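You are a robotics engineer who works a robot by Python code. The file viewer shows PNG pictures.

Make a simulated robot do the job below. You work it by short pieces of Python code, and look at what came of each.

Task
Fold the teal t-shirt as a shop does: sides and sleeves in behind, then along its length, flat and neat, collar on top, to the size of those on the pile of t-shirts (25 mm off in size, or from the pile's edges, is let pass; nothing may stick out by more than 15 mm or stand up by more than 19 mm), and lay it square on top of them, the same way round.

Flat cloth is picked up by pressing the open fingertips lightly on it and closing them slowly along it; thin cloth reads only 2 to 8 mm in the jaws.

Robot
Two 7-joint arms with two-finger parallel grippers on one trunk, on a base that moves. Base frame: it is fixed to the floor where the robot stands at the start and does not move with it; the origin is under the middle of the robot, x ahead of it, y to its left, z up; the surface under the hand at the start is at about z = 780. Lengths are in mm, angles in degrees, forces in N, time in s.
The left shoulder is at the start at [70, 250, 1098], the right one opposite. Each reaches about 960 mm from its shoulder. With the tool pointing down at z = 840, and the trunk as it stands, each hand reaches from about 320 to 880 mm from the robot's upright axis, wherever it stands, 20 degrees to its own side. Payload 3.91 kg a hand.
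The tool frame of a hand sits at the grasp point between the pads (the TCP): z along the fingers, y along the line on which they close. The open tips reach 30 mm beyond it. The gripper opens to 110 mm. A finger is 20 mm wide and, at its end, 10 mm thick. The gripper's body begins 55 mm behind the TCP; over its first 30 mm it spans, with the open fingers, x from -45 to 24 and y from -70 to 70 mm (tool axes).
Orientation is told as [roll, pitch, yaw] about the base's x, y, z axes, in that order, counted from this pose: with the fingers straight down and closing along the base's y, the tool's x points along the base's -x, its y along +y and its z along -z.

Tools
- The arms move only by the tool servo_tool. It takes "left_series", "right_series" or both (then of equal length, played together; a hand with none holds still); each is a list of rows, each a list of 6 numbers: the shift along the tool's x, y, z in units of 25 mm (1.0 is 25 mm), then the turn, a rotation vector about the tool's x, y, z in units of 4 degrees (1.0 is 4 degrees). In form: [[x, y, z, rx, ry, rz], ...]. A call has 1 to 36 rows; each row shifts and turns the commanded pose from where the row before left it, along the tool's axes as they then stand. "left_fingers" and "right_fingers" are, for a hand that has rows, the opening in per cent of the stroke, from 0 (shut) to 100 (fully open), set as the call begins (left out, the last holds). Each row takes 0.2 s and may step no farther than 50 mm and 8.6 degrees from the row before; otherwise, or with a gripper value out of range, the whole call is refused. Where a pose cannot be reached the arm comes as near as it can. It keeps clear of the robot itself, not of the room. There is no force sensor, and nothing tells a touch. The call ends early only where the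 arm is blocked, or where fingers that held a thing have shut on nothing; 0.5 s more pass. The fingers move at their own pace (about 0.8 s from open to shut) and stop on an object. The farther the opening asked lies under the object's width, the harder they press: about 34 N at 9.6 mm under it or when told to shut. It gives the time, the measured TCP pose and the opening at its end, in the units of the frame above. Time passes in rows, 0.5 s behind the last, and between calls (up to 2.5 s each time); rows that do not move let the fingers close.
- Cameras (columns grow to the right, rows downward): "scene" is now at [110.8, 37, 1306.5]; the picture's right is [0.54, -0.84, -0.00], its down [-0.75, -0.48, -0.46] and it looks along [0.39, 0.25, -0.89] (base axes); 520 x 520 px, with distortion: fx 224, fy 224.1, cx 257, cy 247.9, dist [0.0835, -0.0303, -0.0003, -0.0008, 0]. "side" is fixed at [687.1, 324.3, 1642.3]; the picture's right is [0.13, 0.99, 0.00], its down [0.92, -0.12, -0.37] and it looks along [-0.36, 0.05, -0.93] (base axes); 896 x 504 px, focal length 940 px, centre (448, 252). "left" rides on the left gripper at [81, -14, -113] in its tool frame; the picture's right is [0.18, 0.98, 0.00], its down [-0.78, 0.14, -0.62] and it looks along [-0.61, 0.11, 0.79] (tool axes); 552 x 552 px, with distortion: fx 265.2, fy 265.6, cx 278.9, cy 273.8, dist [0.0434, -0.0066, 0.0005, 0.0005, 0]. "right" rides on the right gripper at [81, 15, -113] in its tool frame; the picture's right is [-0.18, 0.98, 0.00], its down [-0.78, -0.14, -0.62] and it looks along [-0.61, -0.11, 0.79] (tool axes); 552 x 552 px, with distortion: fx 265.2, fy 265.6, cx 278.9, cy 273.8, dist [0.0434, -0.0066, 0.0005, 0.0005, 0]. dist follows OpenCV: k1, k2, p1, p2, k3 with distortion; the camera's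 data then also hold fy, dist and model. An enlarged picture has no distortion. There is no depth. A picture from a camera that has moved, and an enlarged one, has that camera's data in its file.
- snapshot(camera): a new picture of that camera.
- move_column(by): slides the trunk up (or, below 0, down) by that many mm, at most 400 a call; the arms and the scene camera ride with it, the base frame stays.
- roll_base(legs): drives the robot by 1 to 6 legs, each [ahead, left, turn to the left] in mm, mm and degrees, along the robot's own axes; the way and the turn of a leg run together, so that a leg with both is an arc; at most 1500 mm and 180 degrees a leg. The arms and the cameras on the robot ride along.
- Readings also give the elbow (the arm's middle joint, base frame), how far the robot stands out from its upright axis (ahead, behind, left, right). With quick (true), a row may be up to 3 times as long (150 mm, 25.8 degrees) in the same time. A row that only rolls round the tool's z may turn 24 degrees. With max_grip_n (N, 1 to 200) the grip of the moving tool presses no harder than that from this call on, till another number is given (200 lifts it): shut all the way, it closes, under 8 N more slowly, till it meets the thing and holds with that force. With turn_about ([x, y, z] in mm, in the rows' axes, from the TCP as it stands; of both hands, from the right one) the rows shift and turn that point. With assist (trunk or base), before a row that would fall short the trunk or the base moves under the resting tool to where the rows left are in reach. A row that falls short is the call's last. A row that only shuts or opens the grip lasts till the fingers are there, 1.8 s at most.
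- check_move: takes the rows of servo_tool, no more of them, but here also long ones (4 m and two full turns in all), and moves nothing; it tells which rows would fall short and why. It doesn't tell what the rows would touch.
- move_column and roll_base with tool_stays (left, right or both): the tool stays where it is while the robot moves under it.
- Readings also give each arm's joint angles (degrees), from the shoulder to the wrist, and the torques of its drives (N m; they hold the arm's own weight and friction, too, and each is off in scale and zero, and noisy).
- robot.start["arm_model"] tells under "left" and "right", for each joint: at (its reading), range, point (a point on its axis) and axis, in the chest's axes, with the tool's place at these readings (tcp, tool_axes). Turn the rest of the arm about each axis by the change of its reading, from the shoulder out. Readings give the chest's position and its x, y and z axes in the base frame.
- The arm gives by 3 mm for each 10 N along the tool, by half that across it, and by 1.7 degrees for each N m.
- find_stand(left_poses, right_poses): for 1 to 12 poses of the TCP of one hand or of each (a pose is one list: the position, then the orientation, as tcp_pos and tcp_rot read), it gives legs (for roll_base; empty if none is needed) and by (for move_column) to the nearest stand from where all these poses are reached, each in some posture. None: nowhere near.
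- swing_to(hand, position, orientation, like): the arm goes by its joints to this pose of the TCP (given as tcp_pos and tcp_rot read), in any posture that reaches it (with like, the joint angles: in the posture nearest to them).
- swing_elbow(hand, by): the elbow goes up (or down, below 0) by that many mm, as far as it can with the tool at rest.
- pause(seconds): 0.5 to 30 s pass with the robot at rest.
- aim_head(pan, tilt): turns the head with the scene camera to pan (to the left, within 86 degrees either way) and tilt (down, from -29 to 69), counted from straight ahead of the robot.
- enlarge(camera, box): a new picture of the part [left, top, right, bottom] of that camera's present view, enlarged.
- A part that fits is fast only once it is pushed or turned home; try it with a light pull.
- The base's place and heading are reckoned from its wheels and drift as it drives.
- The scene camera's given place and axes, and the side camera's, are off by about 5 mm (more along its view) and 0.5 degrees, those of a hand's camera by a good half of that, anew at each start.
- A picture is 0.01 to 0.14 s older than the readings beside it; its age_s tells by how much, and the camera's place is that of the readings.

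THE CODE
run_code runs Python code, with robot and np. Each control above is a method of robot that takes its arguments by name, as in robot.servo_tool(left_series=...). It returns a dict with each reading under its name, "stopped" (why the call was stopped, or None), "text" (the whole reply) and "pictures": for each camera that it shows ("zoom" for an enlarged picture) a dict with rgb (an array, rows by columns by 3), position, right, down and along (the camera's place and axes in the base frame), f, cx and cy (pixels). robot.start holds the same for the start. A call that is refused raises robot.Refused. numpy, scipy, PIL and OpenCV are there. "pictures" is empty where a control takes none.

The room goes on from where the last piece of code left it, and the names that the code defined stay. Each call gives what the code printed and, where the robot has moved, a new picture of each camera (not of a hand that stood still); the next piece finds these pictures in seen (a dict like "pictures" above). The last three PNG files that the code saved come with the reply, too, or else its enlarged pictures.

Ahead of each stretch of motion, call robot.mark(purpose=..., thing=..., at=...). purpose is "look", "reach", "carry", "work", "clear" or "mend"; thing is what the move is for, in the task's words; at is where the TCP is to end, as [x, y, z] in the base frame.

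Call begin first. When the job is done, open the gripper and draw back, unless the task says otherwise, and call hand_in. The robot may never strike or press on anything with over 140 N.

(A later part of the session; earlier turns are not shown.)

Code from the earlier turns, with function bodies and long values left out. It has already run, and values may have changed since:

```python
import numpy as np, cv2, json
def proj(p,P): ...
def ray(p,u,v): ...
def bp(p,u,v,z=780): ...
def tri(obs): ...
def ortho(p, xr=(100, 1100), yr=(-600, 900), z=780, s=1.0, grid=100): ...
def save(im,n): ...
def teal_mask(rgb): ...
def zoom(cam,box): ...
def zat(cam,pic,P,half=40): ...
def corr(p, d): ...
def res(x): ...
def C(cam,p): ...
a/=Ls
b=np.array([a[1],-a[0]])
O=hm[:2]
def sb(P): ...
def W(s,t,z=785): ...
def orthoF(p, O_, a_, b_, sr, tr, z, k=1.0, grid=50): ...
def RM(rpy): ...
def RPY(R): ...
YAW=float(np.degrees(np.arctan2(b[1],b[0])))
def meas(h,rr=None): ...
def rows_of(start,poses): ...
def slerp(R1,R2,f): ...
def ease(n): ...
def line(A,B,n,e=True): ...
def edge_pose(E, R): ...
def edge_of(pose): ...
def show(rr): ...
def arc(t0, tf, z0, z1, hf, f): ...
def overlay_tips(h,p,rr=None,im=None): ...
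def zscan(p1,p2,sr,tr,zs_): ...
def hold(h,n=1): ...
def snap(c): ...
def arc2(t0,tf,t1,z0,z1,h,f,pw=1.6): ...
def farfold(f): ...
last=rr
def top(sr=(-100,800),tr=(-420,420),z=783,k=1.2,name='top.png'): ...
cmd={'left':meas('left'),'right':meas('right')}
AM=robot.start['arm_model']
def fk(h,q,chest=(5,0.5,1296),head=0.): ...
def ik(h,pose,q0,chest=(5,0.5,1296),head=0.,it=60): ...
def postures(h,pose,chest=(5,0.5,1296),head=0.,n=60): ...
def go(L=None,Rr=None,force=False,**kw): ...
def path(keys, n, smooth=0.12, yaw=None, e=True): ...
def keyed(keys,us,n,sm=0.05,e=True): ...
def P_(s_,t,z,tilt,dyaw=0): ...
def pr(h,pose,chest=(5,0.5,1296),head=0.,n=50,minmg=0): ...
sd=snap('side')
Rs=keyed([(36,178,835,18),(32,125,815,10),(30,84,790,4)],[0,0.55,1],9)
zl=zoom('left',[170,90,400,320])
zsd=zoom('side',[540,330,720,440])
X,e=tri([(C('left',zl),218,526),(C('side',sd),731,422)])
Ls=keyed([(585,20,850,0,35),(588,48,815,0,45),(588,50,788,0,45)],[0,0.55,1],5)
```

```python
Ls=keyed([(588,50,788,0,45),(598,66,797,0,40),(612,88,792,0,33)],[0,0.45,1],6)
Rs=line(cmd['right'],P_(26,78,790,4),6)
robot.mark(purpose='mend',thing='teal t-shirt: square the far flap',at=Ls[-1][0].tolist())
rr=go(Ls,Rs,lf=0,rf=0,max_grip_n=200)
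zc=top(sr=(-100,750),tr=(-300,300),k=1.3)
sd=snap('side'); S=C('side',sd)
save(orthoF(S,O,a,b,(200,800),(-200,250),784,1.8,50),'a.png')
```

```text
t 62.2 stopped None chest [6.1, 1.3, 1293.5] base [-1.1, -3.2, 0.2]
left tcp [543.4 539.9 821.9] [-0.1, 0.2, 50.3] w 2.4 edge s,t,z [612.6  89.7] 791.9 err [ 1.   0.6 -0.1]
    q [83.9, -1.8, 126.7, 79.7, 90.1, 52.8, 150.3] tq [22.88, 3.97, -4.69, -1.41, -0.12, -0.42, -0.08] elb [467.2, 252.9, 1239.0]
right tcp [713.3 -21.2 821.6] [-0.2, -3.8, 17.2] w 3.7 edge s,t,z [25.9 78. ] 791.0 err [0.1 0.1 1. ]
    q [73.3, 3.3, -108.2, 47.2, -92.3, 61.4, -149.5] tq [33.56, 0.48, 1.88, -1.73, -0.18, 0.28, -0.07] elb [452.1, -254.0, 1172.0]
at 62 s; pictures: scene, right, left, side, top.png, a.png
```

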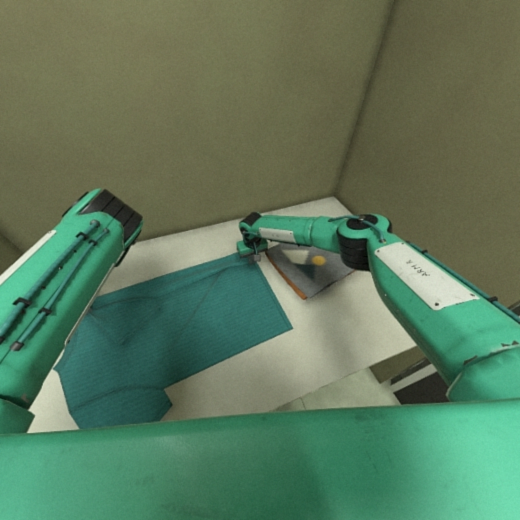

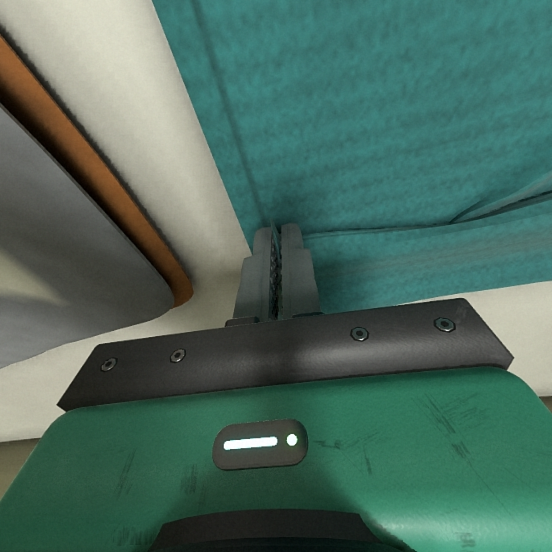

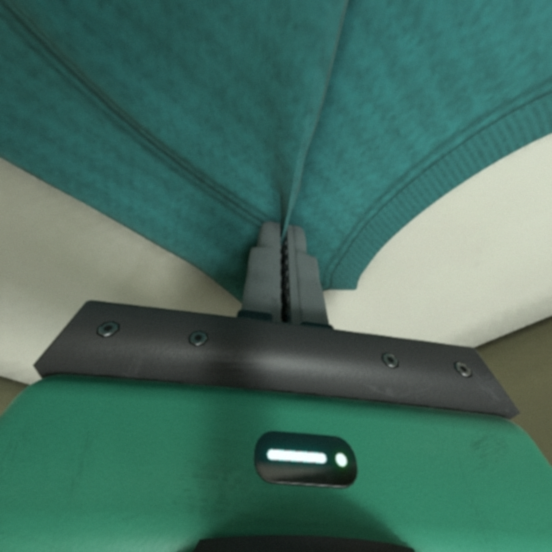

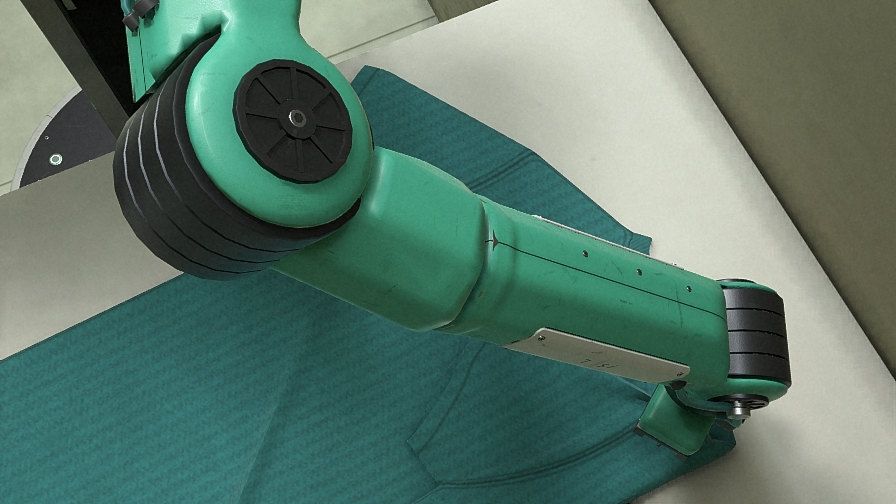

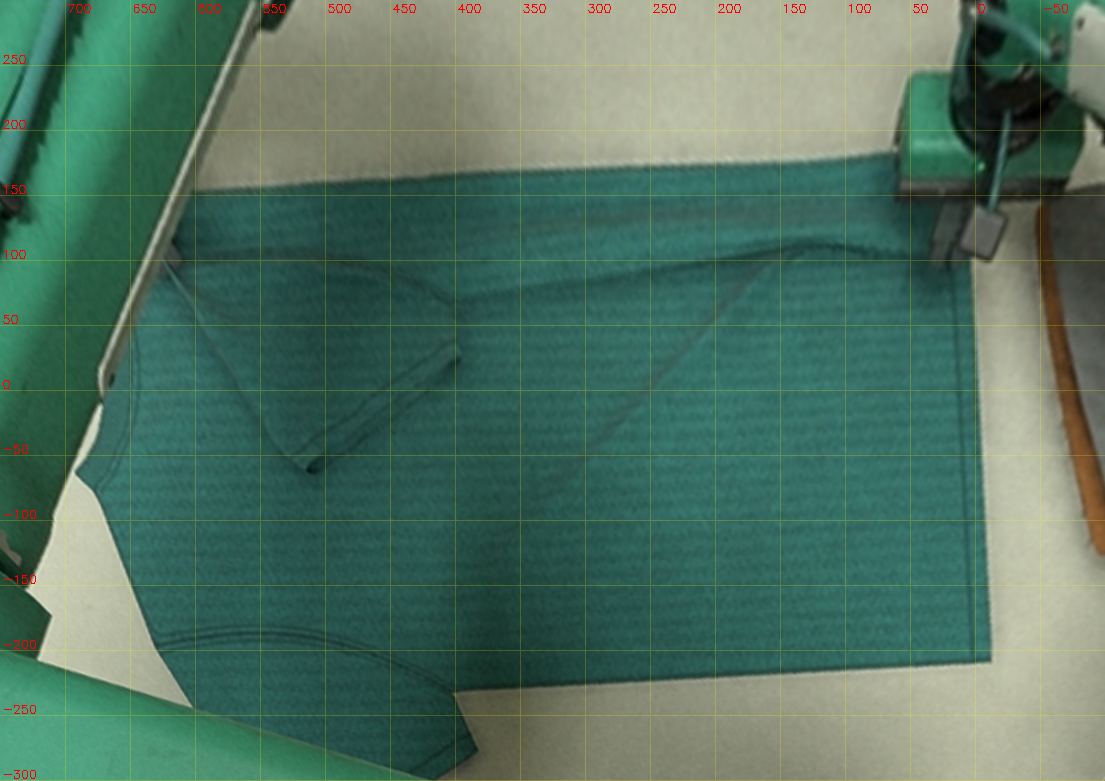

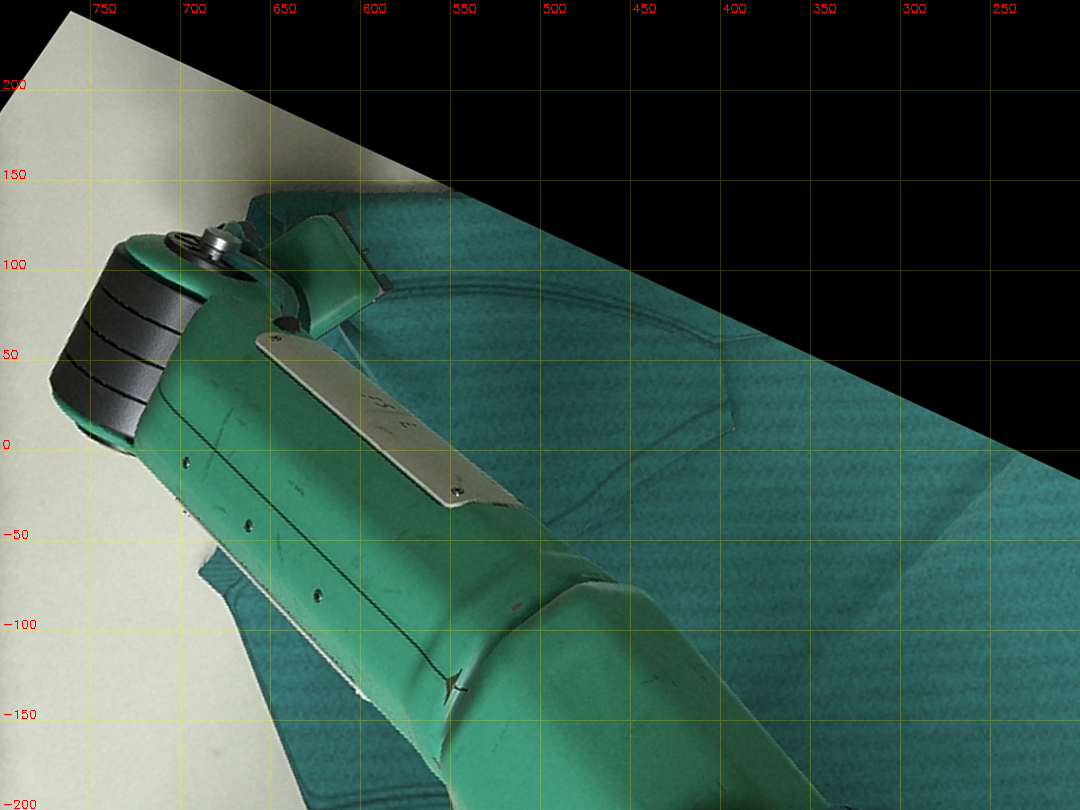

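```python
Ls=[cmd['left']]*2+keyed([(612,88,792,0,33),(612,86,815,0,30),(590,40,870,0,10)],[0,0.35,1],5)
Rs=[cmd['right']]*2+keyed([(26,78,790,4),(26,76,813,4),(26,30,860,4)],[0,0.35,1],5)
robot.mark(purpose='clear',thing='teal t-shirt: far flap',at=Ls[-1][0].tolist())
rr=go(Ls,Rs,lf=35,rf=35)
zc=top(sr=(-100,750),tr=(-400,300),k=1.3)
sd=snap('side'); S=C('side',sd)
save(orthoF(S,O,a,b,(50,800),(-420,250),783,1.5,50),'a.png')
```

```text
t 65.0 stopped None chest [5.9, 0.8, 1293.5] base [-1.1, -3.2, 0.2]
left tcp [503.5 504.3 900.5] [0.0, 0.0, 27.0] w 38.4 edge s,t,z [590.1  40.5] 870.5 err [0.5 0.2 0.5]
    q [93.6, -9.1, 125.6, 97.8, 91.5, 54.8, 118.9] tq [21.71, 1.71, -4.42, -0.99, 0.07, -0.24, -0.1] elb [468.1, 201.7, 1307.0]
right tcp [667.  -35.5 891.8] [-0.2, -3.7, 17.2] w 38.8 edge s,t,z [25.9 29.5] 861.2 err [-0.4 -0.1  1.2]
    q [81.2, 13.1, -108.9, 70.6, -94.7, 64.7, -136.6] tq [31.91, 0.29, 3.95, -1.74, -0.08, 0.26, -0.17] elb [458.1, -321.8, 1227.0]
at 65 s; pictures: scene, right, left, side, top.png, a.png
```

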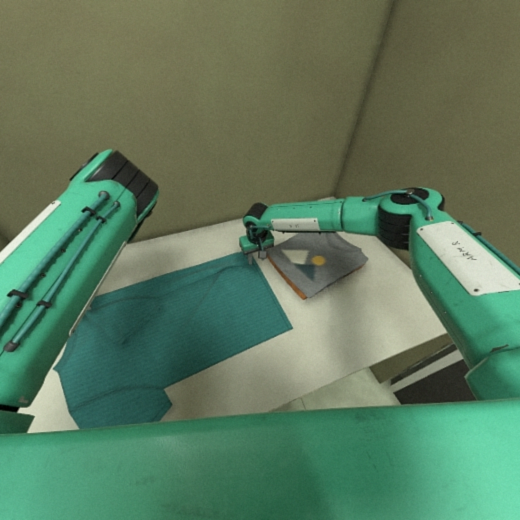

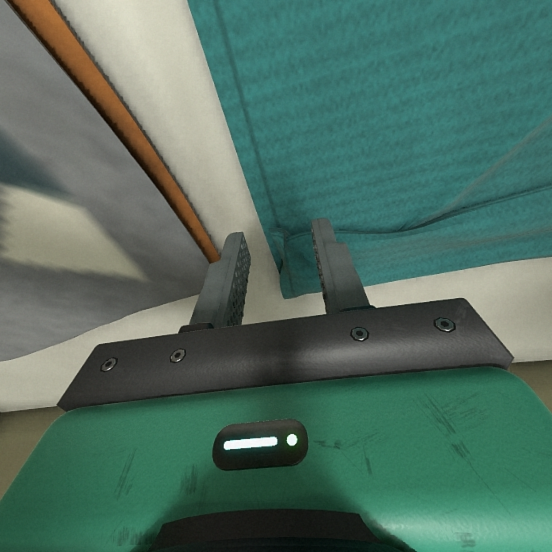

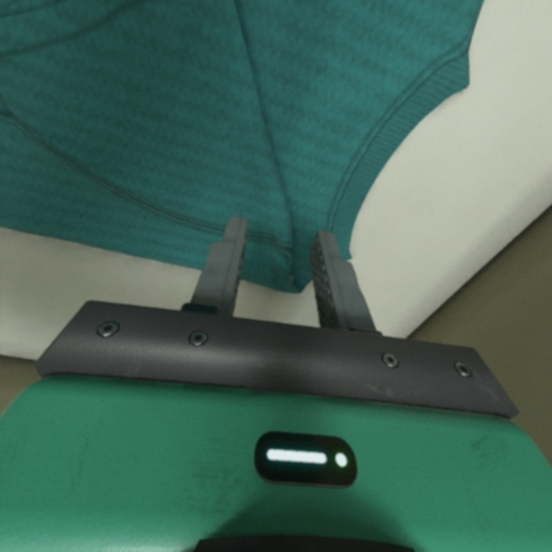

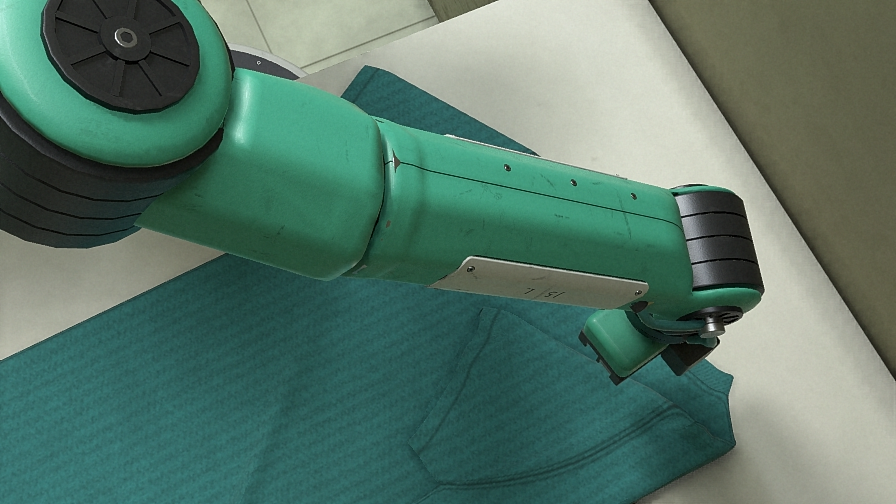

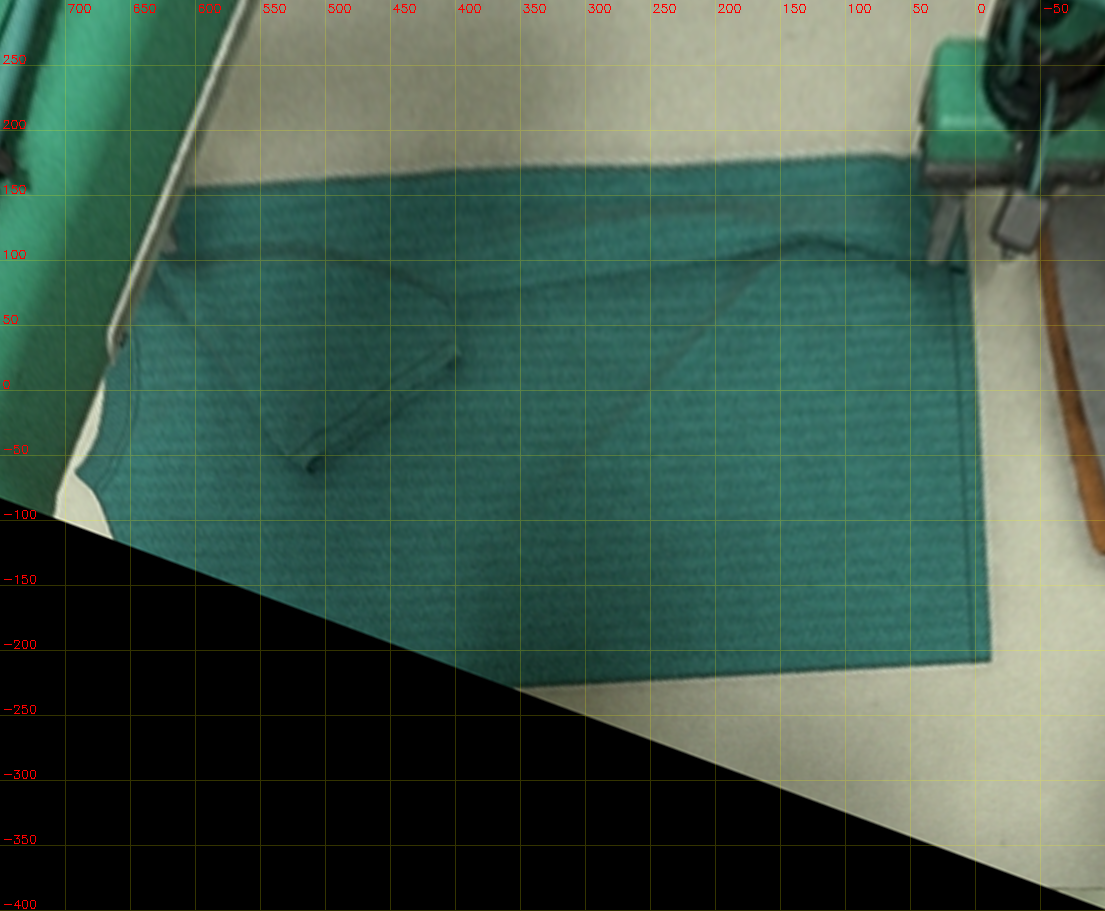

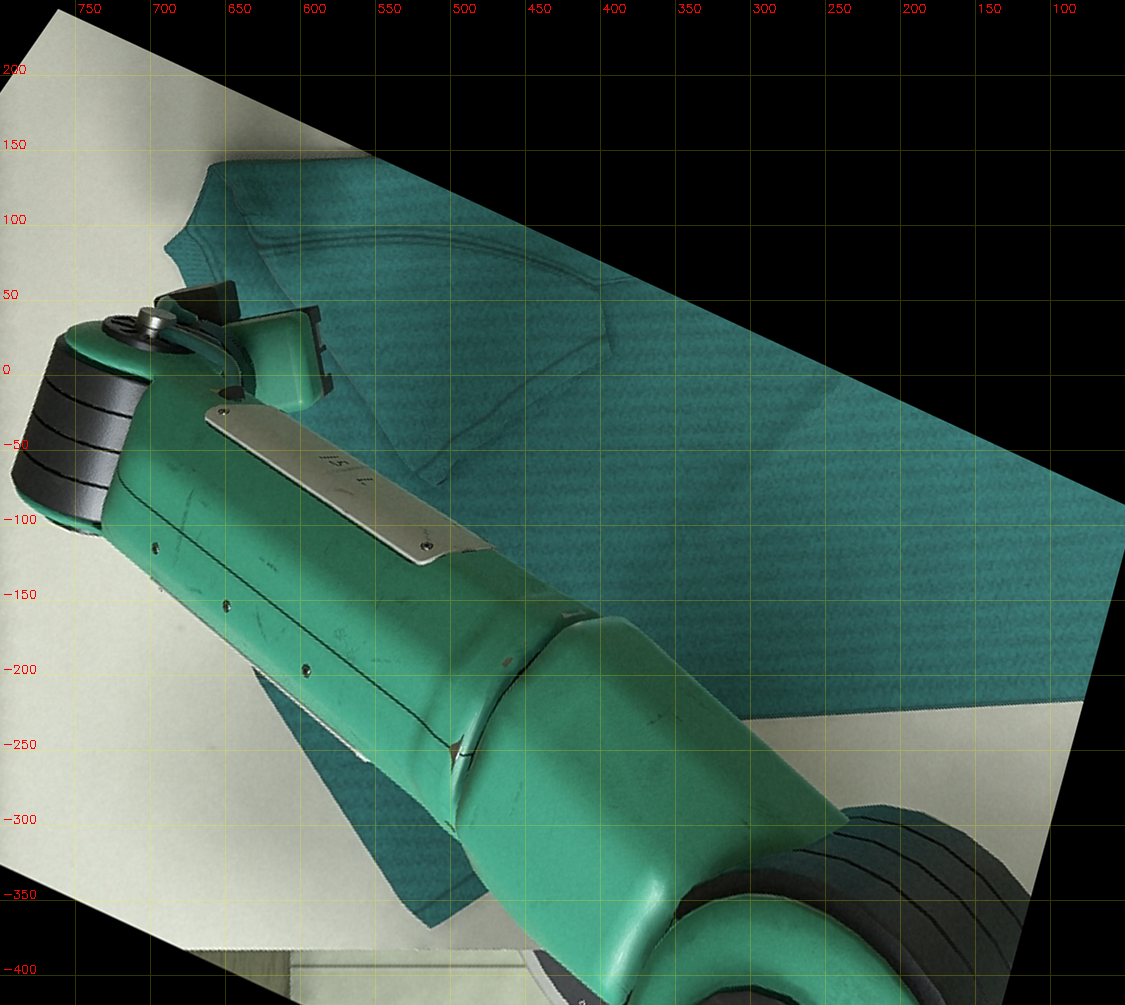

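```python
import time
def rodr(A,th):
    K=np.array([[0,-A[2],A[1]],[A[2],0,-A[0]],[-A[1],A[0],0]]); return np.eye(3)+np.sin(th)*K+(1-np.cos(th))*(K@K)
MM={}
for h in ('left','right'):
    m=AM[h]; ax=np.array(m['axis']); ax/=np.linalg.norm(ax,axis=1)[:,None]
    Ks=[np.array([[0,-A[2],A[1]],[A[2],0,-A[0]],[-A[1],A[0],0]]) for A in ax]
    MM[h]=dict(P=np.array(m['point']),A=ax,K=Ks,K2=[K@K for K in Ks],at=np.array(m['at']),tcp=np.array(m['tcp']),ax=np.array(m['tool_axes']).T,rg=np.array(m['range']))
I3=np.eye(3)
def fk0(h,q):
    m=MM[h]; R=I3; p=np.zeros(3); pts=np.empty((7,3)); axs=np.empty((7,3)); th=np.radians(q-m['at']); sn=np.sin(th); cs=1-np.cos(th)
    for i in range(7):
        P=m['P'][i]; pts[i]=R@P+p; axs[i]=R@m['A'][i]
        R=R@(I3+sn[i]*m['K'][i]+cs[i]*m['K2'][i]); p=pts[i]-R@P
    return R@m['tcp']+p,R@m['ax'],pts,axs
def rv(R):
    v=np.array([R[2,1]-R[1,2],R[0,2]-R[2,0],R[1,0]-R[0,1]])/2; s_=np.linalg.norm(v); c=(np.trace(R)-1)/2
    return v*(np.arctan2(s_,c)/s_) if s_>1e-9 else v
def ik0(h,pose,q,it=12):
    rg=MM[h]['rg']; q=np.array(q,float)
    for k in range(it):
        T,Q,pts,axs=fk0(h,q); e=np.r_[pose[0]-T,200*rv(pose[1]@Q.T)]; E=np.linalg.norm(e)
        if E<0.5: break
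        d=T-pts; J=np.empty((6,7)); J[0]=axs[:,1]*d[:,2]-axs[:,2]*d[:,1]; J[1]=axs[:,2]*d[:,0]-axs[:,0]*d[:,2]; J[2]=axs[:,0]*d[:,1]-axs[:,1]*d[:,0]; J[3:]=200*axs.T
        free=np.ones(7,bool)
        for _ in range(3):
            Jf=J*free; dq=np.degrees(Jf.T@np.linalg.solve(Jf@Jf.T+60*np.eye(6),e))
            bad=((q<=rg[:,0]+1e-6)&(dq<0))|((q>=rg[:,1]-1e-6)&(dq>0))
            if not bad.any(): break
            free&=~bad
        dq*=min(1,15/max(1e-9,abs(dq).max())); q=np.clip(q+dq,rg[:,0],rg[:,1])
    return q,E,pts
def stand(s_,t,hd,cz):
    H=rodr(np.array([0,0,1.]),np.radians(YAW+hd)); c=W(s_,t,cz)+H@np.array([6.5,3.5,0]); return H,c
def follow(h,poses,st,q):
    H,c=st; out=[]
    for p,R in poses:
        q,E,pts=ik0(h,(H.T@(p-c),H.T@R),q); out.append((q,E,pts@H.T+c))
    return out
def lin(keys,n):
    K=np.array(keys,float); out=[]
    for i in range(len(K)-1):
        for f in np.arange(1,n+1)/n: out.append(P_(*(K[i]+f*(K[i+1]-K[i]))))
    return out
def curq(h): return np.array(last[h+'_joint angles'],float)
def curpose_in(h,st):
    T,Q,_,_=fk0(h,curq(h)); H,c=st; return (H@T+c,H@Q)
res_=[]; t0=time.time()
for (f0,f1) in ((35,-40),(20,-40),(0,-25)):
  for s_ in (100,175,250):
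    for t in (-590,-660,-730):
      for hd in (-17,0,17):
        for cz in (1200,1293,1400):
            st=stand(s_,t,hd,cz); worst=0; mg=99
            for h,keys in (('left',[(497,-338,781,f0),(515,-135,935,(f0+f1)/2),(520,55,800,f1)]),('right',[(30,-195,778,f0),(30,-105,858,(f0+f1)/2),(35,-25,790,f1)])):
                ps=line(curpose_in(h,st),P_(*keys[0]),5)+lin(keys,4)
                o=follow(h,ps,st,curq(h)); worst=max(worst,max(x[1] for x in o[4:]))
                rg=MM[h]['rg']; mg=min(mg,min(np.minimum(x[0]-rg[:,0],rg[:,1]-x[0]).min() for x in o[4:]))
                if worst>30: break
            res_.append((round(worst,1),round(mg,1),f0,f1,s_,t,hd,cz))
print(time.time()-t0)
for f in ((35,-40),(20,-40),(0,-25)):
    print(sorted([r_ for r_ in res_ if r_[2:4]==f],key=lambda r_:(max(r_[0],1),-r_[1]))[:8])
```

```text
3.827428102493286
[(np.float64(3.0), np.float64(0.0), 35, -40, 100, -590, 0, 1200), (np.float64(16.1), np.float64(0.0), 35, -40, 100, -590, -17, 1200), (np.float64(25.0), np.float64(0.0), 35, -40, 100, -590, 0, 1293), (np.float64(30.0), np.float64(0.0), 35, -40, 100, -590, -17, 1293), (np.float64(32.1), np.float64(0.0), 35, -40, 100, -660, -17, 1293), (np.float64(33.3), np.float64(0.0), 35, -40, 175, -590, 0, 1200), (np.float64(38.6), np.float64(0.0), 35, -40, 250, -730, -17, 1200), (np.float64(39.5), np.float64(0.0), 35, -40, 175, -660, -17, 1293)]
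[(np.float64(0.2), np.float64(0.2), 20, -40, 100, -590, 0, 1200), (np.float64(3.2), np.float64(0.0), 20, -40, 100, -590, -17, 1200), (np.float64(14.4), np.float64(0.0), 20, -40, 175, -590, 0, 1293), (np.float64(22.3), np.float64(0.0), 20, -40, 175, -590, -17, 1293), (np.float64(25.1), np.float64(0.0), 20, -40, 100, -590, 0, 1293), (np.float64(27.3), np.float64(0.0), 20, -40, 175, -590, 0, 1200), (np.float64(35.0), np.float64(0.0), 20, -40, 100, -590, -17, 1293), (np.float64(37.1), np.float64(0.0), 20, -40, 250, -660, -17, 1200)]
[(np.float64(0.4), np.float64(5.3), 0, -25, 100, -590, -17, 1293), (np.float64(0.2), np.float64(1.7), 0, -25, 100, -590, -17, 1200), (np.float64(0.4), np.float64(1.6), 0, -25, 175, -660, -17, 1200), (np.float64(0.3), np.float64(1.3), 0, -25, 100, -590, 0, 1293), (np.float64(0.3), np.float64(0.9), 0, -25, 175, -590, -17, 1293), (np.float64(0.1), np.float64(0.1), 0, -25, 100, -590, 0, 1200), (np.float64(0.4), np.float64(0.0), 0, -25, 100, -660, 0, 1200), (np.float64(5.6), np.float64(0.0), 0, -25, 100, -660, -17, 1200)]
at 65 s; pictures: none, as the robot has not moved
```

```python
def nearkeys(f0,f1): return {'left':[(497,-338,781,f0),(515,-135,935,(f0+f1)/2),(520,55,800,f1)],'right':[(30,-195,778,f0),(30,-105,858,(f0+f1)/2),(35,-25,790,f1)]}
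res_=[]
for (f0,f1) in ((35,-40),(30,-35),(20,-40),(20,-30)):
  for s_ in (20,60,100,140):
    for t in (-520,-555,-590,-625):
      for hd in (-25,-17,-8,0,10):
        for cz in (1170,1230,1293):
            st=stand(s_,t,hd,cz); worst=0; mg=99
            for h,keys in nearkeys(f0,f1).items():
                ps=line(curpose_in(h,st),P_(*keys[0]),5)+lin(keys,4)
                o=follow(h,ps,st,curq(h)); worst=max(worst,max(x[1] for x in o[4:]))
                rg=MM[h]['rg']; mg=min(mg,min(np.minimum(x[0]-rg[:,0],rg[:,1]-x[0]).min() for x in o[4:]))
                if worst>10: break
            res_.append((round(float(worst),1),round(float(mg),1),f0,f1,s_,t,hd,cz))
def cur_stand():
    c=np.array(last['chest position'],float); ax=np.array(last['chest axes']); return rodr(np.array([0,0,1.]),np.arctan2(ax[0][1],ax[0][0])),c
def emul(st,Lp,Rp):
    H,c=st; Hc,cc=cur_stand(); f=lambda P:(Hc@H.T@(P[0]-c)+cc,Hc@H.T@P[1])
    return go([f(p) for p in Lp] if Lp else None,[f(p) for p in Rp] if Rp else None,check=True)
for f in ((35,-40),(30,-35),(20,-40),(20,-30)):
    for r_ in sorted([r_ for r_ in res_ if r_[2:4]==f],key=lambda r_:(max(r_[0],1),-r_[1]))[:6]:
        st=stand(*r_[4:]); K=nearkeys(*f)
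        pp={h:line(curpose_in(h,st),P_(*K[h][0]),8)+lin(K[h],6) for h in K}
        print(r_,emul(st,pp['left'],pp['right'])[:230])
```

```text
(0.4, 5.5, 35, -40, 20, -555, 0, 1230) every row is in reach
(0.4, 5.0, 35, -40, 20, -590, -8, 1230) every row is in reach
(0.3, 3.0, 35, -40, 60, -590, -8, 1230) every row is in reach
(0.3, 2.7, 35, -40, 20, -555, 0, 1170) every row is in reach
(0.4, 2.7, 35, -40, 20, -590, -8, 1170) every row is in reach
(0.4, 1.9, 35, -40, 60, -625, -8, 1170) every row is in reach
(0.5, 8.1, 30, -35, 20, -590, -8, 1230) every row is in reach
(0.4, 7.2, 30, -35, 60, -625, -8, 1230) every row is in reach
(0.5, 6.3, 30, -35, 20, -625, -8, 1170) every row is in reach
(0.5, 5.9, 30, -35, 20, -555, -8, 1230) every row is in reach
(0.5, 5.9, 30, -35, 20, -555, 0, 1230) every row is in reach
(0.5, 5.3, 30, -35, 20, -520, 0, 1230) every row is in reach
(0.5, 9.1, 20, -40, 20, -555, -8, 1230) every row is in reach
(0.4, 7.2, 20, -40, 20, -520, -8, 1230) every row is in reach
(0.5, 6.9, 20, -40, 60, -590, -8, 1230) every row is in reach
(0.4, 6.0, 20, -40, 20, -520, 0, 1293) every row is in reach
(0.5, 6.0, 20, -40, 20, -555, 0, 1230) every row is in reach
(0.5, 5.8, 20, -40, 20, -520, 0, 1230) every row is in reach
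(0.4, 11.2, 20, -30, 20, -590, -8, 1230) every row is in reach
(0.3, 8.9, 20, -30, 20, -555, -8, 1230) every row is in reach
(0.4, 8.7, 20, -30, 60, -625, -8, 1230) every row is in reach
(0.3, 7.5, 20, -30, 20, -555, 0, 1293) every row is in reach
(0.3, 7.3, 20, -30, 20, -625, -8, 1230) every row is in reach
(0.3, 7.1, 20, -30, 20, -520, -8, 1230) every row is in reach
at 65 s; pictures: scene, side
```

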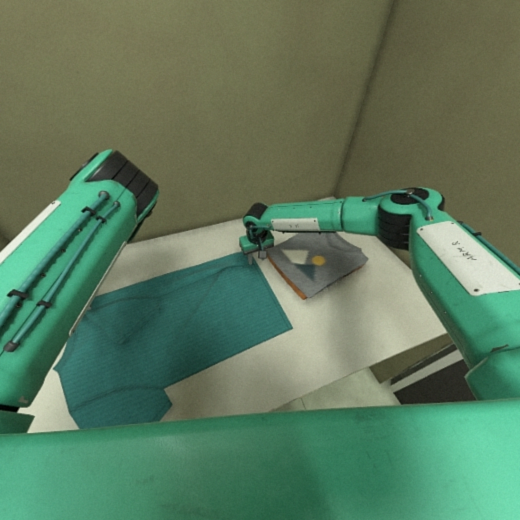

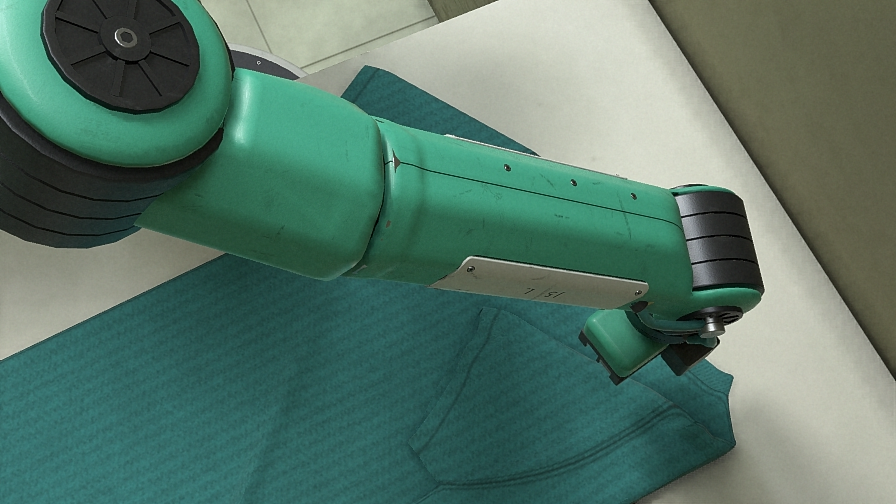

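```python
def segd(p1,p2,q1,q2):
    u=np.linspace(0,1,9)[:,None]; A=p1+u*(p2-p1); B=q1+u*(q2-q1)
    return np.sqrt(((A[:,None]-B[None])**2).sum(-1)).min()
def clear(oL,oR,PL,PR):
    m=1e9
    for (qa,ea,A),(qb,eb,B),pl,pr_ in zip(oL,oR,PL,PR):
        SA=[(A[1],A[3],72),(A[3],A[5],60),(A[5],pl[0]-pl[1][:,2]*70,60)]; SB=[(B[1],B[3],72),(B[3],B[5],60),(B[5],pr_[0]-pr_[1][:,2]*70,60)]
        for s1 in SA:
            for s2 in SB: m=min(m,segd(s1[0],s1[1],s2[0],s2[1])-s1[2]-s2[2])
    return m
def wallc(o):
    m=1e9
    for q,e,A in o:
        for i,r_ in ((1,80),(3,85),(5,65)):
            s_,t=sb(A[i]); m=min(m,829-s_-r_,s_+570-r_,390-t-r_)
    return m
def evalst(K,st,q0,n=3,pre=6):
    o={};P={};worst=0;mg=99
    for h in K:
        H,c=st; T,Q,_,_=fk0(h,q0[h]); ps=line((H@T+c,H@Q),P_(*K[h][0]),pre)+lin(K[h],n)
        o[h]=follow(h,ps,st,q0[h])[pre-1:]; P[h]=ps[pre-1:]
        worst=max(worst,max(x[1] for x in o[h])); rg=MM[h]['rg']; mg=min(mg,min(np.minimum(x[0]-rg[:,0],rg[:,1]-x[0]).min() for x in o[h]))
        if worst>8: return worst,0,0,0,None
    return worst,mg,clear(o['left'],o['right'],P['left'],P['right']),min(wallc(o['left']),wallc(o['right'])),o
q0={h:curq(h) for h in ('left','right')}
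for stv in ((20,-555,0,1230),(20,-590,-8,1230),(60,-590,-8,1230)):
    w,mg,cl,wc,o=evalst(nearkeys(35,-40),stand(*stv),q0,4); print(stv,round(w,1),round(mg),round(cl),round(wc))
    for h in o: print('   ',h,[(np.round(sb(x[2][3])).tolist(),round(x[2][3][2])) for x in o[h][::4]])
def search(K,ss,ts,hds,czs,top=8,q=None):
    out=[]
    for s_ in ss:
      for t in ts:
        for hd in hds:
          for cz in czs:
            w,mg,cl,wc,o=evalst(K,stand(s_,t,hd,cz),q or q0); out.append((round(float(w),1),round(float(mg)),round(float(cl)),round(float(wc)),s_,t,hd,cz))
    out.sort(key=lambda r_:(max(r_[0],1),-min(r_[1]*4,r_[2]+10,r_[3])))
    for r_ in out[:top]: print(r_)
    return out
KH={'left':[(18,135,780,-45,-90),(15,135,1100,0,-90),(330,130,800,42,-90)],'right':[(12,-65,780,-45,-90),(15,-65,1100,0,-90),(330,-75,800,42,-90)]}
KF={'left':[(-40,110,1165,10,-77),(-368,185,828,-25,-77)],'right':[(-87,-95,1165,10,-77),(-415,-20,828,-18,-77)]}
KP={'left':[(315,130,785,40,-90),(-10,130,1130,10,-85)],'right':[(315,-75,785,40,-90),(-20,-75,1130,10,-85)]}
for n_,K in (('hem',KH),('pick',KP),('final',KF)):
    print(n_); search(K,range(-200,501,70),(-500,-570,-640),(-70,-55,-40,-25,-10),(1150,1230,1330))
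```

```text
(20, -555, 0, 1230) 0.4 5 110 136
    left [([363.0, -127.0], 1072), ([170.0, -100.0], 1285), ([344.0, -107.0], 1113)]
    right [([-255.0, -110.0], 1087), ([-328.0, -99.0], 1174), ([-237.0, -105.0], 1098)]
(20, -590, -8, 1230) 0.4 5 82 136
    left [([344.0, -131.0], 1060), ([160.0, -97.0], 1253), ([350.0, -114.0], 1104)]
    right [([-286.0, -177.0], 1102), ([-322.0, -166.0], 1174), ([-149.0, -187.0], 1094)]
(60, -590, -8, 1230) 0.3 3 104 136
    left [([339.0, -130.0], 1046), ([165.0, -109.0], 1274), ([338.0, -102.0], 1115)]
    right [([-289.0, -185.0], 1102), ([-317.0, -174.0], 1187), ([-160.0, -176.0], 1100)]
hem
(8.5, 0, 0, 0, -200, -570, -10, 1230)
(9.8, 0, 0, 0, -130, -640, -55, 1230)
(10.2, 0, 0, 0, -200, -640, -40, 1150)
(11.3, 0, 0, 0, -200, -570, -55, 1230)
(12.1, 0, 0, 0, 80, -500, -40, 1230)
(14.1, 0, 0, 0, -60, -640, -10, 1150)
(15.4, 0, 0, 0, -200, -500, -55, 1330)
(15.6, 0, 0, 0, -200, -640, -25, 1150)
pick
(8.3, 0, 0, 0, -200, -570, -55, 1230)
(9.6, 0, 0, 0, 10, -640, -10, 1230)
(11.3, 0, 0, 0, 150, -500, -40, 1330)
(12.1, 0, 0, 0, 10, -640, -70, 1330)
(13.3, 0, 0, 0, 150, -640, -10, 1150)
(14.1, 0, 0, 0, -200, -500, -55, 1330)
(14.4, 0, 0, 0, 150, -640, -10, 1330)
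(15.2, 0, 0, 0, 290, -640, -25, 1150)
final
(0.3, 0, -92, 11, 10, -500, -55, 1150)
(1.7, 0, -95, 22, 10, -500, -55, 1230)
(4.6, 0, -68, 33, 80, -500, -55, 1150)
(8.5, 0, 0, 0, 10, -640, -70, 1230)
(9.5, 0, 0, 0, -130, -640, -55, 1330)
(11.4, 0, 0, 0, -60, -570, -40, 1150)
(11.6, 0, 0, 0, -60, -500, -40, 1230)
(12.1, 0, 0, 0, -60, -500, -40, 1330)
at 65 s; pictures: none, as the robot has not moved
```

```python
SEED={'left':[[80,20,-115,85,-95,60,-130],[80,20,-115,85,-95,60,0],[80,20,-115,85,-95,60,100],[80,20,-115,85,85,-60,0],[50,40,-80,90,-80,70,-30]],
      'right':[[80,15,-110,80,-95,60,-130],[80,15,-110,80,-95,60,-20],[80,15,-110,80,-95,60,100],[50,40,-80,90,-80,70,-30]]}
def trial(h,K,st,n=3):
    out=[]; H,c=st; p0=P_(*K[0]); ps=[p0]+lin(K,n); rg=MM[h]['rg']
    for sd_ in SEED[h]:
        q,E,_=ik0(h,(H.T@(p0[0]-c),H.T@p0[1]),sd_,40)
        if E>1: continue
        if any(np.abs(q-o[0][0]).max()<15 for o,_ in out): continue
        o=follow(h,ps,st,q)
        if max(x[1] for x in o)<2: out.append((o,min(np.minimum(x[0]-rg[:,0],rg[:,1]-x[0]).min() for x in o)))
    return out,ps
def search2(K,ss,ts,hds,czs,top=8):
    out=[]
    for s_ in ss:
      for t in ts:
        for hd in hds:
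          for cz in czs:
            st=stand(s_,t,hd,cz); H,c=st; ok=True
            for h in K:
                sh=H@MM[h]['P'][1]+c
                for k in K[h]:
                    p,R=P_(*k); d=np.linalg.norm(p-R[:,2]*190-sh)
                    if d>765 or d<270: ok=False
            if not ok: continue
            A,PL=trial('left',K['left'],st); 
            if not A: continue
            B,PR=trial('right',K['right'],st)
            for oL,m1 in A:
                for oR,m2 in B:
                    cl=clear(oL,oR,PL,PR); wc=min(wallc(oL),wallc(oR))
                    out.append((round(min(min(m1,m2)*4,cl+10,wc+10)),round(min(m1,m2)),round(cl),round(wc),s_,t,hd,cz,np.round(oL[0][0]).astype(int).tolist(),np.round(oL[-1][0]).astype(int).tolist(),np.round(oR[0][0]).astype(int).tolist(),np.round(oR[-1][0]).astype(int).tolist()))
    out.sort(key=lambda r_:-r_[0]); print(len(out))
    for r_ in out[:top]: print(r_)
    return out
t0=time.time()
for n_,K in (('hem',KH),('pick',KP),('final',KF)):
    print(n_); search2(K,range(-200,501,70),(-480,-550,-620),(-70,-55,-40,-25,-10),(1150,1260),6); print(time.time()-t0)
```

```text
hem
0
1.030644416809082
pick
26
(23, 6, 66, 29, 290, -480, -10, 1260, [74, 40, -113, 87, -62, 26, 121], [111, -14, -115, 51, -52, 72, 162], [65, -17, -114, 75, -110, 109, 0], [96, 53, -82, 126, -84, 107, -32])
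(23, 6, 61, 17, 290, -480, -10, 1260, [66, 42, -101, 87, 108, -32, -54], [104, -12, -101, 51, 112, -79, -14], [65, -17, -114, 75, -110, 109, 0], [96, 53, -82, 126, -84, 107, -32])
(9, 5, 79, -1, 500, -480, -40, 1260, [73, 56, -115, 99, 68, -14, 4], [100, -1, -101, 36, 107, -82, -9], [68, -18, -118, 79, -124, 104, -23], [98, 30, -89, 90, -92, 98, -76])
(8, 2, 40, 51, 290, -550, -10, 1260, [64, 37, -94, 72, 115, -41, -65], [100, -21, -101, 23, 112, -85, -32], [68, -19, -115, 62, -109, 105, -11], [99, 47, -87, 114, -87, 104, -39])
(8, 2, 39, 50, 290, -550, -10, 1260, [62, 37, -91, 72, -68, 42, 116], [99, -21, -98, 23, -71, 85, 149], [68, -19, -115, 62, -109, 105, -11], [99, 47, -87, 114, -87, 104, -39])
(7, 2, 79, 6, 360, -480, -25, 1260, [71, 53, -112, 97, 101, -19, -38], [105, 0, -105, 56, 113, -77, -7], [65, -21, -116, 75, -116, 109, -10], [96, 41, -83, 113, -89, 105, -49])
3.968958854675293
final
13
(37, 9, 78, 33, 80, -480, -55, 1150, [132, 77, -99, 116, 110, -105, 20], [85, 10, -116, 22, 109, -101, -11], [121, -14, -81, 86, -68, 99, -56], [82, -6, -96, 42, -74, 88, -112])
(7, 2, 89, -3, 10, -480, -55, 1150, [135, 87, -96, 120, 111, -112, 16], [91, 26, -117, 53, 108, -95, 1], [123, -21, -77, 83, -67, 100, -50], [82, -5, -96, 55, -75, 84, -100])
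(1, 0, 85, 2, 10, -480, -55, 1260, [127, 95, -103, 128, 101, -101, 13], [81, 21, -120, 41, 109, -88, -4], [111, -23, -84, 91, -78, 95, -44], [73, -8, -99, 44, -79, 79, -107])
(-99, 5, 81, -109, -60, -480, -40, 1260, [124, 81, -105, 124, 103, -92, 6], [80, 6, -118, 35, 105, -90, -9], [111, -18, -85, 95, -75, 96, -30], [75, 13, -100, 73, -82, 70, -86])
(-118, 6, 85, -128, -60, -480, -40, 1150, [132, 75, -99, 116, 113, -103, 7], [90, 12, -116, 47, 107, -96, -4], [123, -17, -79, 87, -64, 100, -36], [83, 16, -96, 81, -78, 78, -81])
(-196, 8, 65, -206, -130, -480, -25, 1260, [119, 68, -105, 117, 106, -86, -3], [77, -10, -119, 22, 102, -92, -19], [111, -15, -86, 96, -73, 96, -17], [75, 29, -103, 92, -86, 63, -68])
5.696195840835571
at 65 s; pictures: none, as the robot has not moved
```

```python
for f0,f1,sa in ((-35,40,15),(-20,40,15),(0,40,15),(-20,40,60),(-20,30,15)):
    se=sa+315+ (sa-15)
    K={'left':[(18,135,780,f0,-90),(sa,135,1100,(f0+f1)/2,-90),(se,130,800,f1,-90)],'right':[(12,-65,780,f0,-90),(sa,-65,1100,(f0+f1)/2,-90),(se,-75,800,f1,-90)]}
    print(f0,f1,sa); search2(K,range(150,451,50),(-470,-520,-570),(-45,-35,-25,-15,-5),(1150,1230,1300),3)
print('start only')
K={'left':[(18,135,780,-45,-90),(15,135,1100,0,-90)],'right':[(12,-65,780,-45,-90),(15,-65,1100,0,-90)]}
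_=search2(K,range(-50,451,50),(-480,-550),(-55,-45,-35,-25,-15,-5),(1150,1230),8)
```

```text
-35 40 15
0
-20 40 15
6
(0, 0, 31, 26, 300, -470, -15, 1150, [70, -23, -72, 27, -130, 102, 152], [26, 38, -28, 105, -106, 78, 139], [83, 52, -107, 116, -90, 56, -44], [84, -23, -112, 84, -91, 109, 4])
(0, 0, 31, 26, 300, -470, -15, 1150, [70, -23, -72, 27, -130, 102, 152], [26, 38, -28, 105, -106, 78, 139], [60, 53, -80, 116, -98, 71, -45], [80, -22, -109, 84, -96, 114, 3])
(-24, 0, 60, -34, 300, -470, -15, 1150, [81, -23, -114, 27, 97, -92, -24], [74, 57, -97, 105, 101, -39, -39], [83, 52, -107, 116, -90, 56, -44], [84, -23, -112, 84, -91, 109, 4])
0 40 15
105
(4, 1, 32, 15, 250, -520, -5, 1150, [80, -20, -105, 32, -85, 76, 147], [70, 43, -86, 88, -72, 51, 126], [86, 47, -111, 118, -104, 71, -21], [89, -22, -118, 75, -83, 104, 0])
(4, 1, 33, 15, 250, -520, -5, 1150, [81, -20, -106, 32, 97, -76, -33], [71, 43, -87, 88, 109, -51, -54], [86, 47, -111, 118, -104, 71, -21], [89, -22, -118, 75, -83, 104, 0])
(4, 1, 12, 48, 250, -520, -5, 1150, [72, -20, -78, 32, -114, 85, 146], [47, 36, -50, 88, -94, 72, 129], [86, 47, -111, 118, -104, 71, -21], [89, -22, -118, 75, -83, 104, 0])
-20 40 60
0
-20 30 15
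65
(7, 2, 40, 28, 200, -470, -5, 1150, [80, -17, -104, 44, -96, 94, 158], [65, 50, -80, 99, -87, 60, 137], [59, 54, -82, 125, -106, 68, -26], [79, -20, -104, 80, -95, 108, 8])
(7, 2, 47, 28, 200, -470, -5, 1150, [84, -19, -114, 44, 95, -89, -22], [77, 50, -96, 99, 100, -52, -44], [59, 54, -82, 125, -106, 68, -26], [79, -20, -104, 80, -95, 108, 8])
(6, 2, 39, 41, 200, -470, -5, 1230, [71, -21, -105, 33, -102, 89, 154], [59, 47, -82, 93, -89, 54, 133], [52, 52, -86, 119, -113, 61, -29], [68, -20, -107, 74, -105, 106, 4])
start only
496
(76, 19, 80, 163, 200, -480, -45, 1230, [83, 22, -127, 67, 100, -96, -1], [116, 54, -111, 104, 105, -87, 2], [64, 8, -99, 79, -67, 57, -79], [111, -3, -97, 96, -69, 81, -39])
(74, 18, 80, 111, 150, -480, -35, 1230, [82, 14, -127, 65, 97, -97, -4], [113, 46, -108, 102, 106, -86, -2], [64, 16, -100, 89, -72, 47, -69], [112, 1, -97, 102, -69, 80, -28])
(73, 18, 80, 90, 100, -480, -35, 1230, [84, 20, -129, 74, 95, -94, -2], [116, 53, -111, 107, 105, -86, -4], [63, 11, -102, 90, -76, 45, -62], [111, -5, -95, 99, -70, 81, -24])
(72, 18, 77, 65, 100, -480, -25, 1230, [82, 6, -128, 62, 95, -97, -9], [111, 38, -106, 99, 106, -85, -8], [64, 23, -103, 98, -80, 39, -56], [112, 6, -96, 107, -70, 80, -17])
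(72, 18, 63, 98, 100, -550, -25, 1230, [79, 3, -128, 45, 94, -97, -22], [110, 36, -107, 86, 107, -86, -18], [64, 16, -99, 84, -71, 44, -65], [111, 1, -100, 93, -69, 80, -27])
(72, 18, 70, 145, 150, -550, -35, 1230, [80, 12, -128, 49, 96, -97, -17], [112, 44, -110, 90, 106, -86, -13], [64, 8, -97, 74, -67, 53, -76], [111, -4, -99, 87, -68, 81, -37])
(71, 18, 65, 78, 50, -550, -25, 1230, [82, 10, -129, 56, 92, -95, -18], [112, 42, -109, 91, 106, -86, -20], [64, 11, -100, 83, -75, 42, -59], [111, -5, -98, 90, -69, 81, -24])
(69, 17, 80, 148, 300, -480, -55, 1230, [81, 23, -126, 57, 104, -98, -3], [116, 55, -112, 99, 104, -87, 6], [65, -1, -98, 60, -61, 70, -96], [110, -5, -98, 86, -69, 82, -56])
at 65 s; pictures: none, as the robot has not moved
```

```python
for f in ((35,-40),(25,-35)):
    print(f); o_=search2(nearkeys(*f),range(-100,301,50),(-480,-530,-580,-630),(-45,-35,-25,-15,-5,5),(1170,1230,1293,1360),8)
```

```text
(35, -40)
51
(15, 4, 288, 37, 50, -530, 5, 1230, [59, 102, -136, 136, -34, -36, 104], [67, 28, -84, 35, 84, -111, 1], [67, 13, -126, 129, -160, 101, -45], [72, 18, -103, 72, -66, 89, -124])
(15, 4, 288, 37, 50, -530, 5, 1230, [59, 102, -136, 136, -34, -36, 104], [67, 28, -84, 35, 84, -111, 1], [85, -5, -143, 129, -146, 88, -20], [84, 12, -125, 72, -47, 77, -132])
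(10, 3, 273, 99, 0, -530, -5, 1293, [51, 97, -144, 121, -60, -45, 140], [50, 37, -45, 31, 52, -112, -9], [61, 0, -127, 112, -161, 93, -53], [64, -8, -101, 42, -74, 94, -135])
(10, 3, 273, 99, 0, -530, -5, 1293, [51, 97, -144, 121, -60, -45, 140], [50, 37, -45, 31, 52, -112, -9], [79, -18, -144, 112, -146, 80, -28], [71, -10, -121, 42, -52, 87, -139])
(9, 2, 257, 87, 0, -530, 5, 1230, [72, 112, -139, 131, -24, -22, 91], [66, 26, -70, 23, 67, -113, -10], [67, 6, -124, 124, -154, 101, -44], [70, 12, -99, 66, -68, 91, -122])
(9, 2, 257, 87, 0, -530, 5, 1230, [72, 112, -139, 131, -24, -22, 91], [66, 26, -70, 23, 67, -113, -10], [86, -12, -139, 124, -140, 86, -21], [81, 8, -120, 66, -50, 80, -128])
(7, 2, 307, 36, 50, -480, 5, 1293, [40, 90, -132, 127, -53, -48, 125], [62, 34, -86, 44, 86, -105, 6], [63, 5, -137, 123, -162, 101, -34], [72, 16, -114, 75, -63, 77, -125])
(7, 2, 290, 25, 100, -480, -15, 1293, [19, 75, -139, 126, -57, -85, 146], [25, 56, -37, 71, 75, -112, 18], [73, -7, -145, 121, -162, 87, -37], [74, -7, -124, 57, -55, 83, -139])
(25, -35)
164
(53, 13, 327, 49, 50, -580, -5, 1293, [54, 95, -134, 128, -24, -38, 111], [64, 33, -90, 24, 92, -99, -5], [68, 10, -124, 112, -150, 78, -61], [68, -5, -107, 39, -70, 91, -142])
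(39, 10, 234, 136, -50, -530, 5, 1230, [72, 114, -129, 126, 31, -21, 42], [69, 30, -86, 21, 81, -105, -14], [72, 1, -120, 117, -140, 90, -46], [70, 6, -99, 65, -71, 88, -118])
(39, 10, 234, 136, -50, -530, 5, 1230, [72, 114, -129, 126, 31, -21, 42], [69, 30, -86, 21, 81, -105, -14], [87, -10, -132, 117, -130, 76, -32], [79, 4, -115, 65, -57, 79, -123])
(38, 9, 261, 87, 0, -530, 5, 1230, [71, 110, -132, 132, 13, -27, 61], [69, 33, -88, 36, 86, -106, -2], [71, 8, -122, 124, -144, 91, -46], [72, 13, -102, 71, -70, 85, -120])
(38, 9, 261, 87, 0, -530, 5, 1230, [71, 110, -132, 132, 13, -27, 61], [69, 33, -88, 36, 86, -106, -2], [87, -4, -135, 124, -136, 77, -30], [82, 9, -119, 71, -55, 76, -125])
(35, 9, 307, 48, 50, -530, -5, 1293, [50, 95, -138, 129, -36, -42, 120], [57, 46, -78, 49, 85, -101, 7], [65, 9, -126, 117, -154, 84, -57], [68, 2, -107, 57, -72, 86, -132])
(32, 8, 332, 36, 50, -530, 5, 1293, [53, 90, -129, 129, -18, -38, 99], [68, 26, -103, 31, 99, -97, 0], [64, 16, -126, 121, -156, 87, -50], [70, 16, -108, 69, -70, 80, -126])
(32, 8, 327, 49, 50, -580, -5, 1293, [54, 95, -134, 128, -24, -38, 111], [64, 33, -90, 24, 92, -99, -5], [82, -2, -139, 112, -144, 67, -43], [73, -7, -123, 39, -54, 85, -144])
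at 65 s; pictures: none, as the robot has not moved
```

```python
def leg_to(s_,t,hd):
    x,y,h=last['robot x, y, heading']; tgt=W(s_,t)[:2]; dth=YAW+hd-h; th=np.radians(dth)
    d=tgt-np.array([x,y]); ang=np.radians(h)+th/2; k=1 if abs(th)<1e-6 else (th/2)/np.sin(th/2)
    return [float(k*(d[0]*np.cos(ang)+d[1]*np.sin(ang))),float(k*(-d[0]*np.sin(ang)+d[1]*np.cos(ang))),float(dth)]
def resync():
    global cmd
    cmd={'left':meas('left'),'right':meas('right')}
lg=leg_to(22,-555,0); print(lg)
robot.mark(purpose='reach',thing='teal t-shirt: near sleeve and near hem corner',at=P_(497,-338,781,35)[0].tolist())
last=robot.roll_base(legs=[lg]); resync(); show(last); print(sb(last['robot x, y, heading'][:2]))
```

```text
[70.3779095994161, -224.88184361597365, 16.95374137459295]
t 67.4 stopped None chest [109.1, -211.5, 1293.4] base [105.9, -211.2, 17.2]
left tcp [437.  416.2 899.8] [0.0, 0.0, 44.0] w 38.4 edge s,t,z [525.5 -49. ] 869.8 err [0. 0. 0.]
    q [93.5, -9.1, 125.6, 97.8, 91.6, 54.8, 118.8] tq [22.18, 2.79, -4.34, -1.13, -0.01, -0.22, -0.06] elb [491.0, 116.9, 1306.1]
right tcp [751.9 -52.4 891.6] [-0.2, -3.7, 34.2] w 38.8 edge s,t,z [-17.6 106. ] 861.0 err [0. 0. 0.]
    q [81.2, 13.1, -108.9, 70.6, -94.7, 64.7, -136.6] tq [32.9, 0.82, 3.78, -1.33, -0.14, 0.25, -0.1] elb [636.1, -388.0, 1227.0]
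[  23.6 -550.4]
at 67 s; pictures: scene, right, left, side
```

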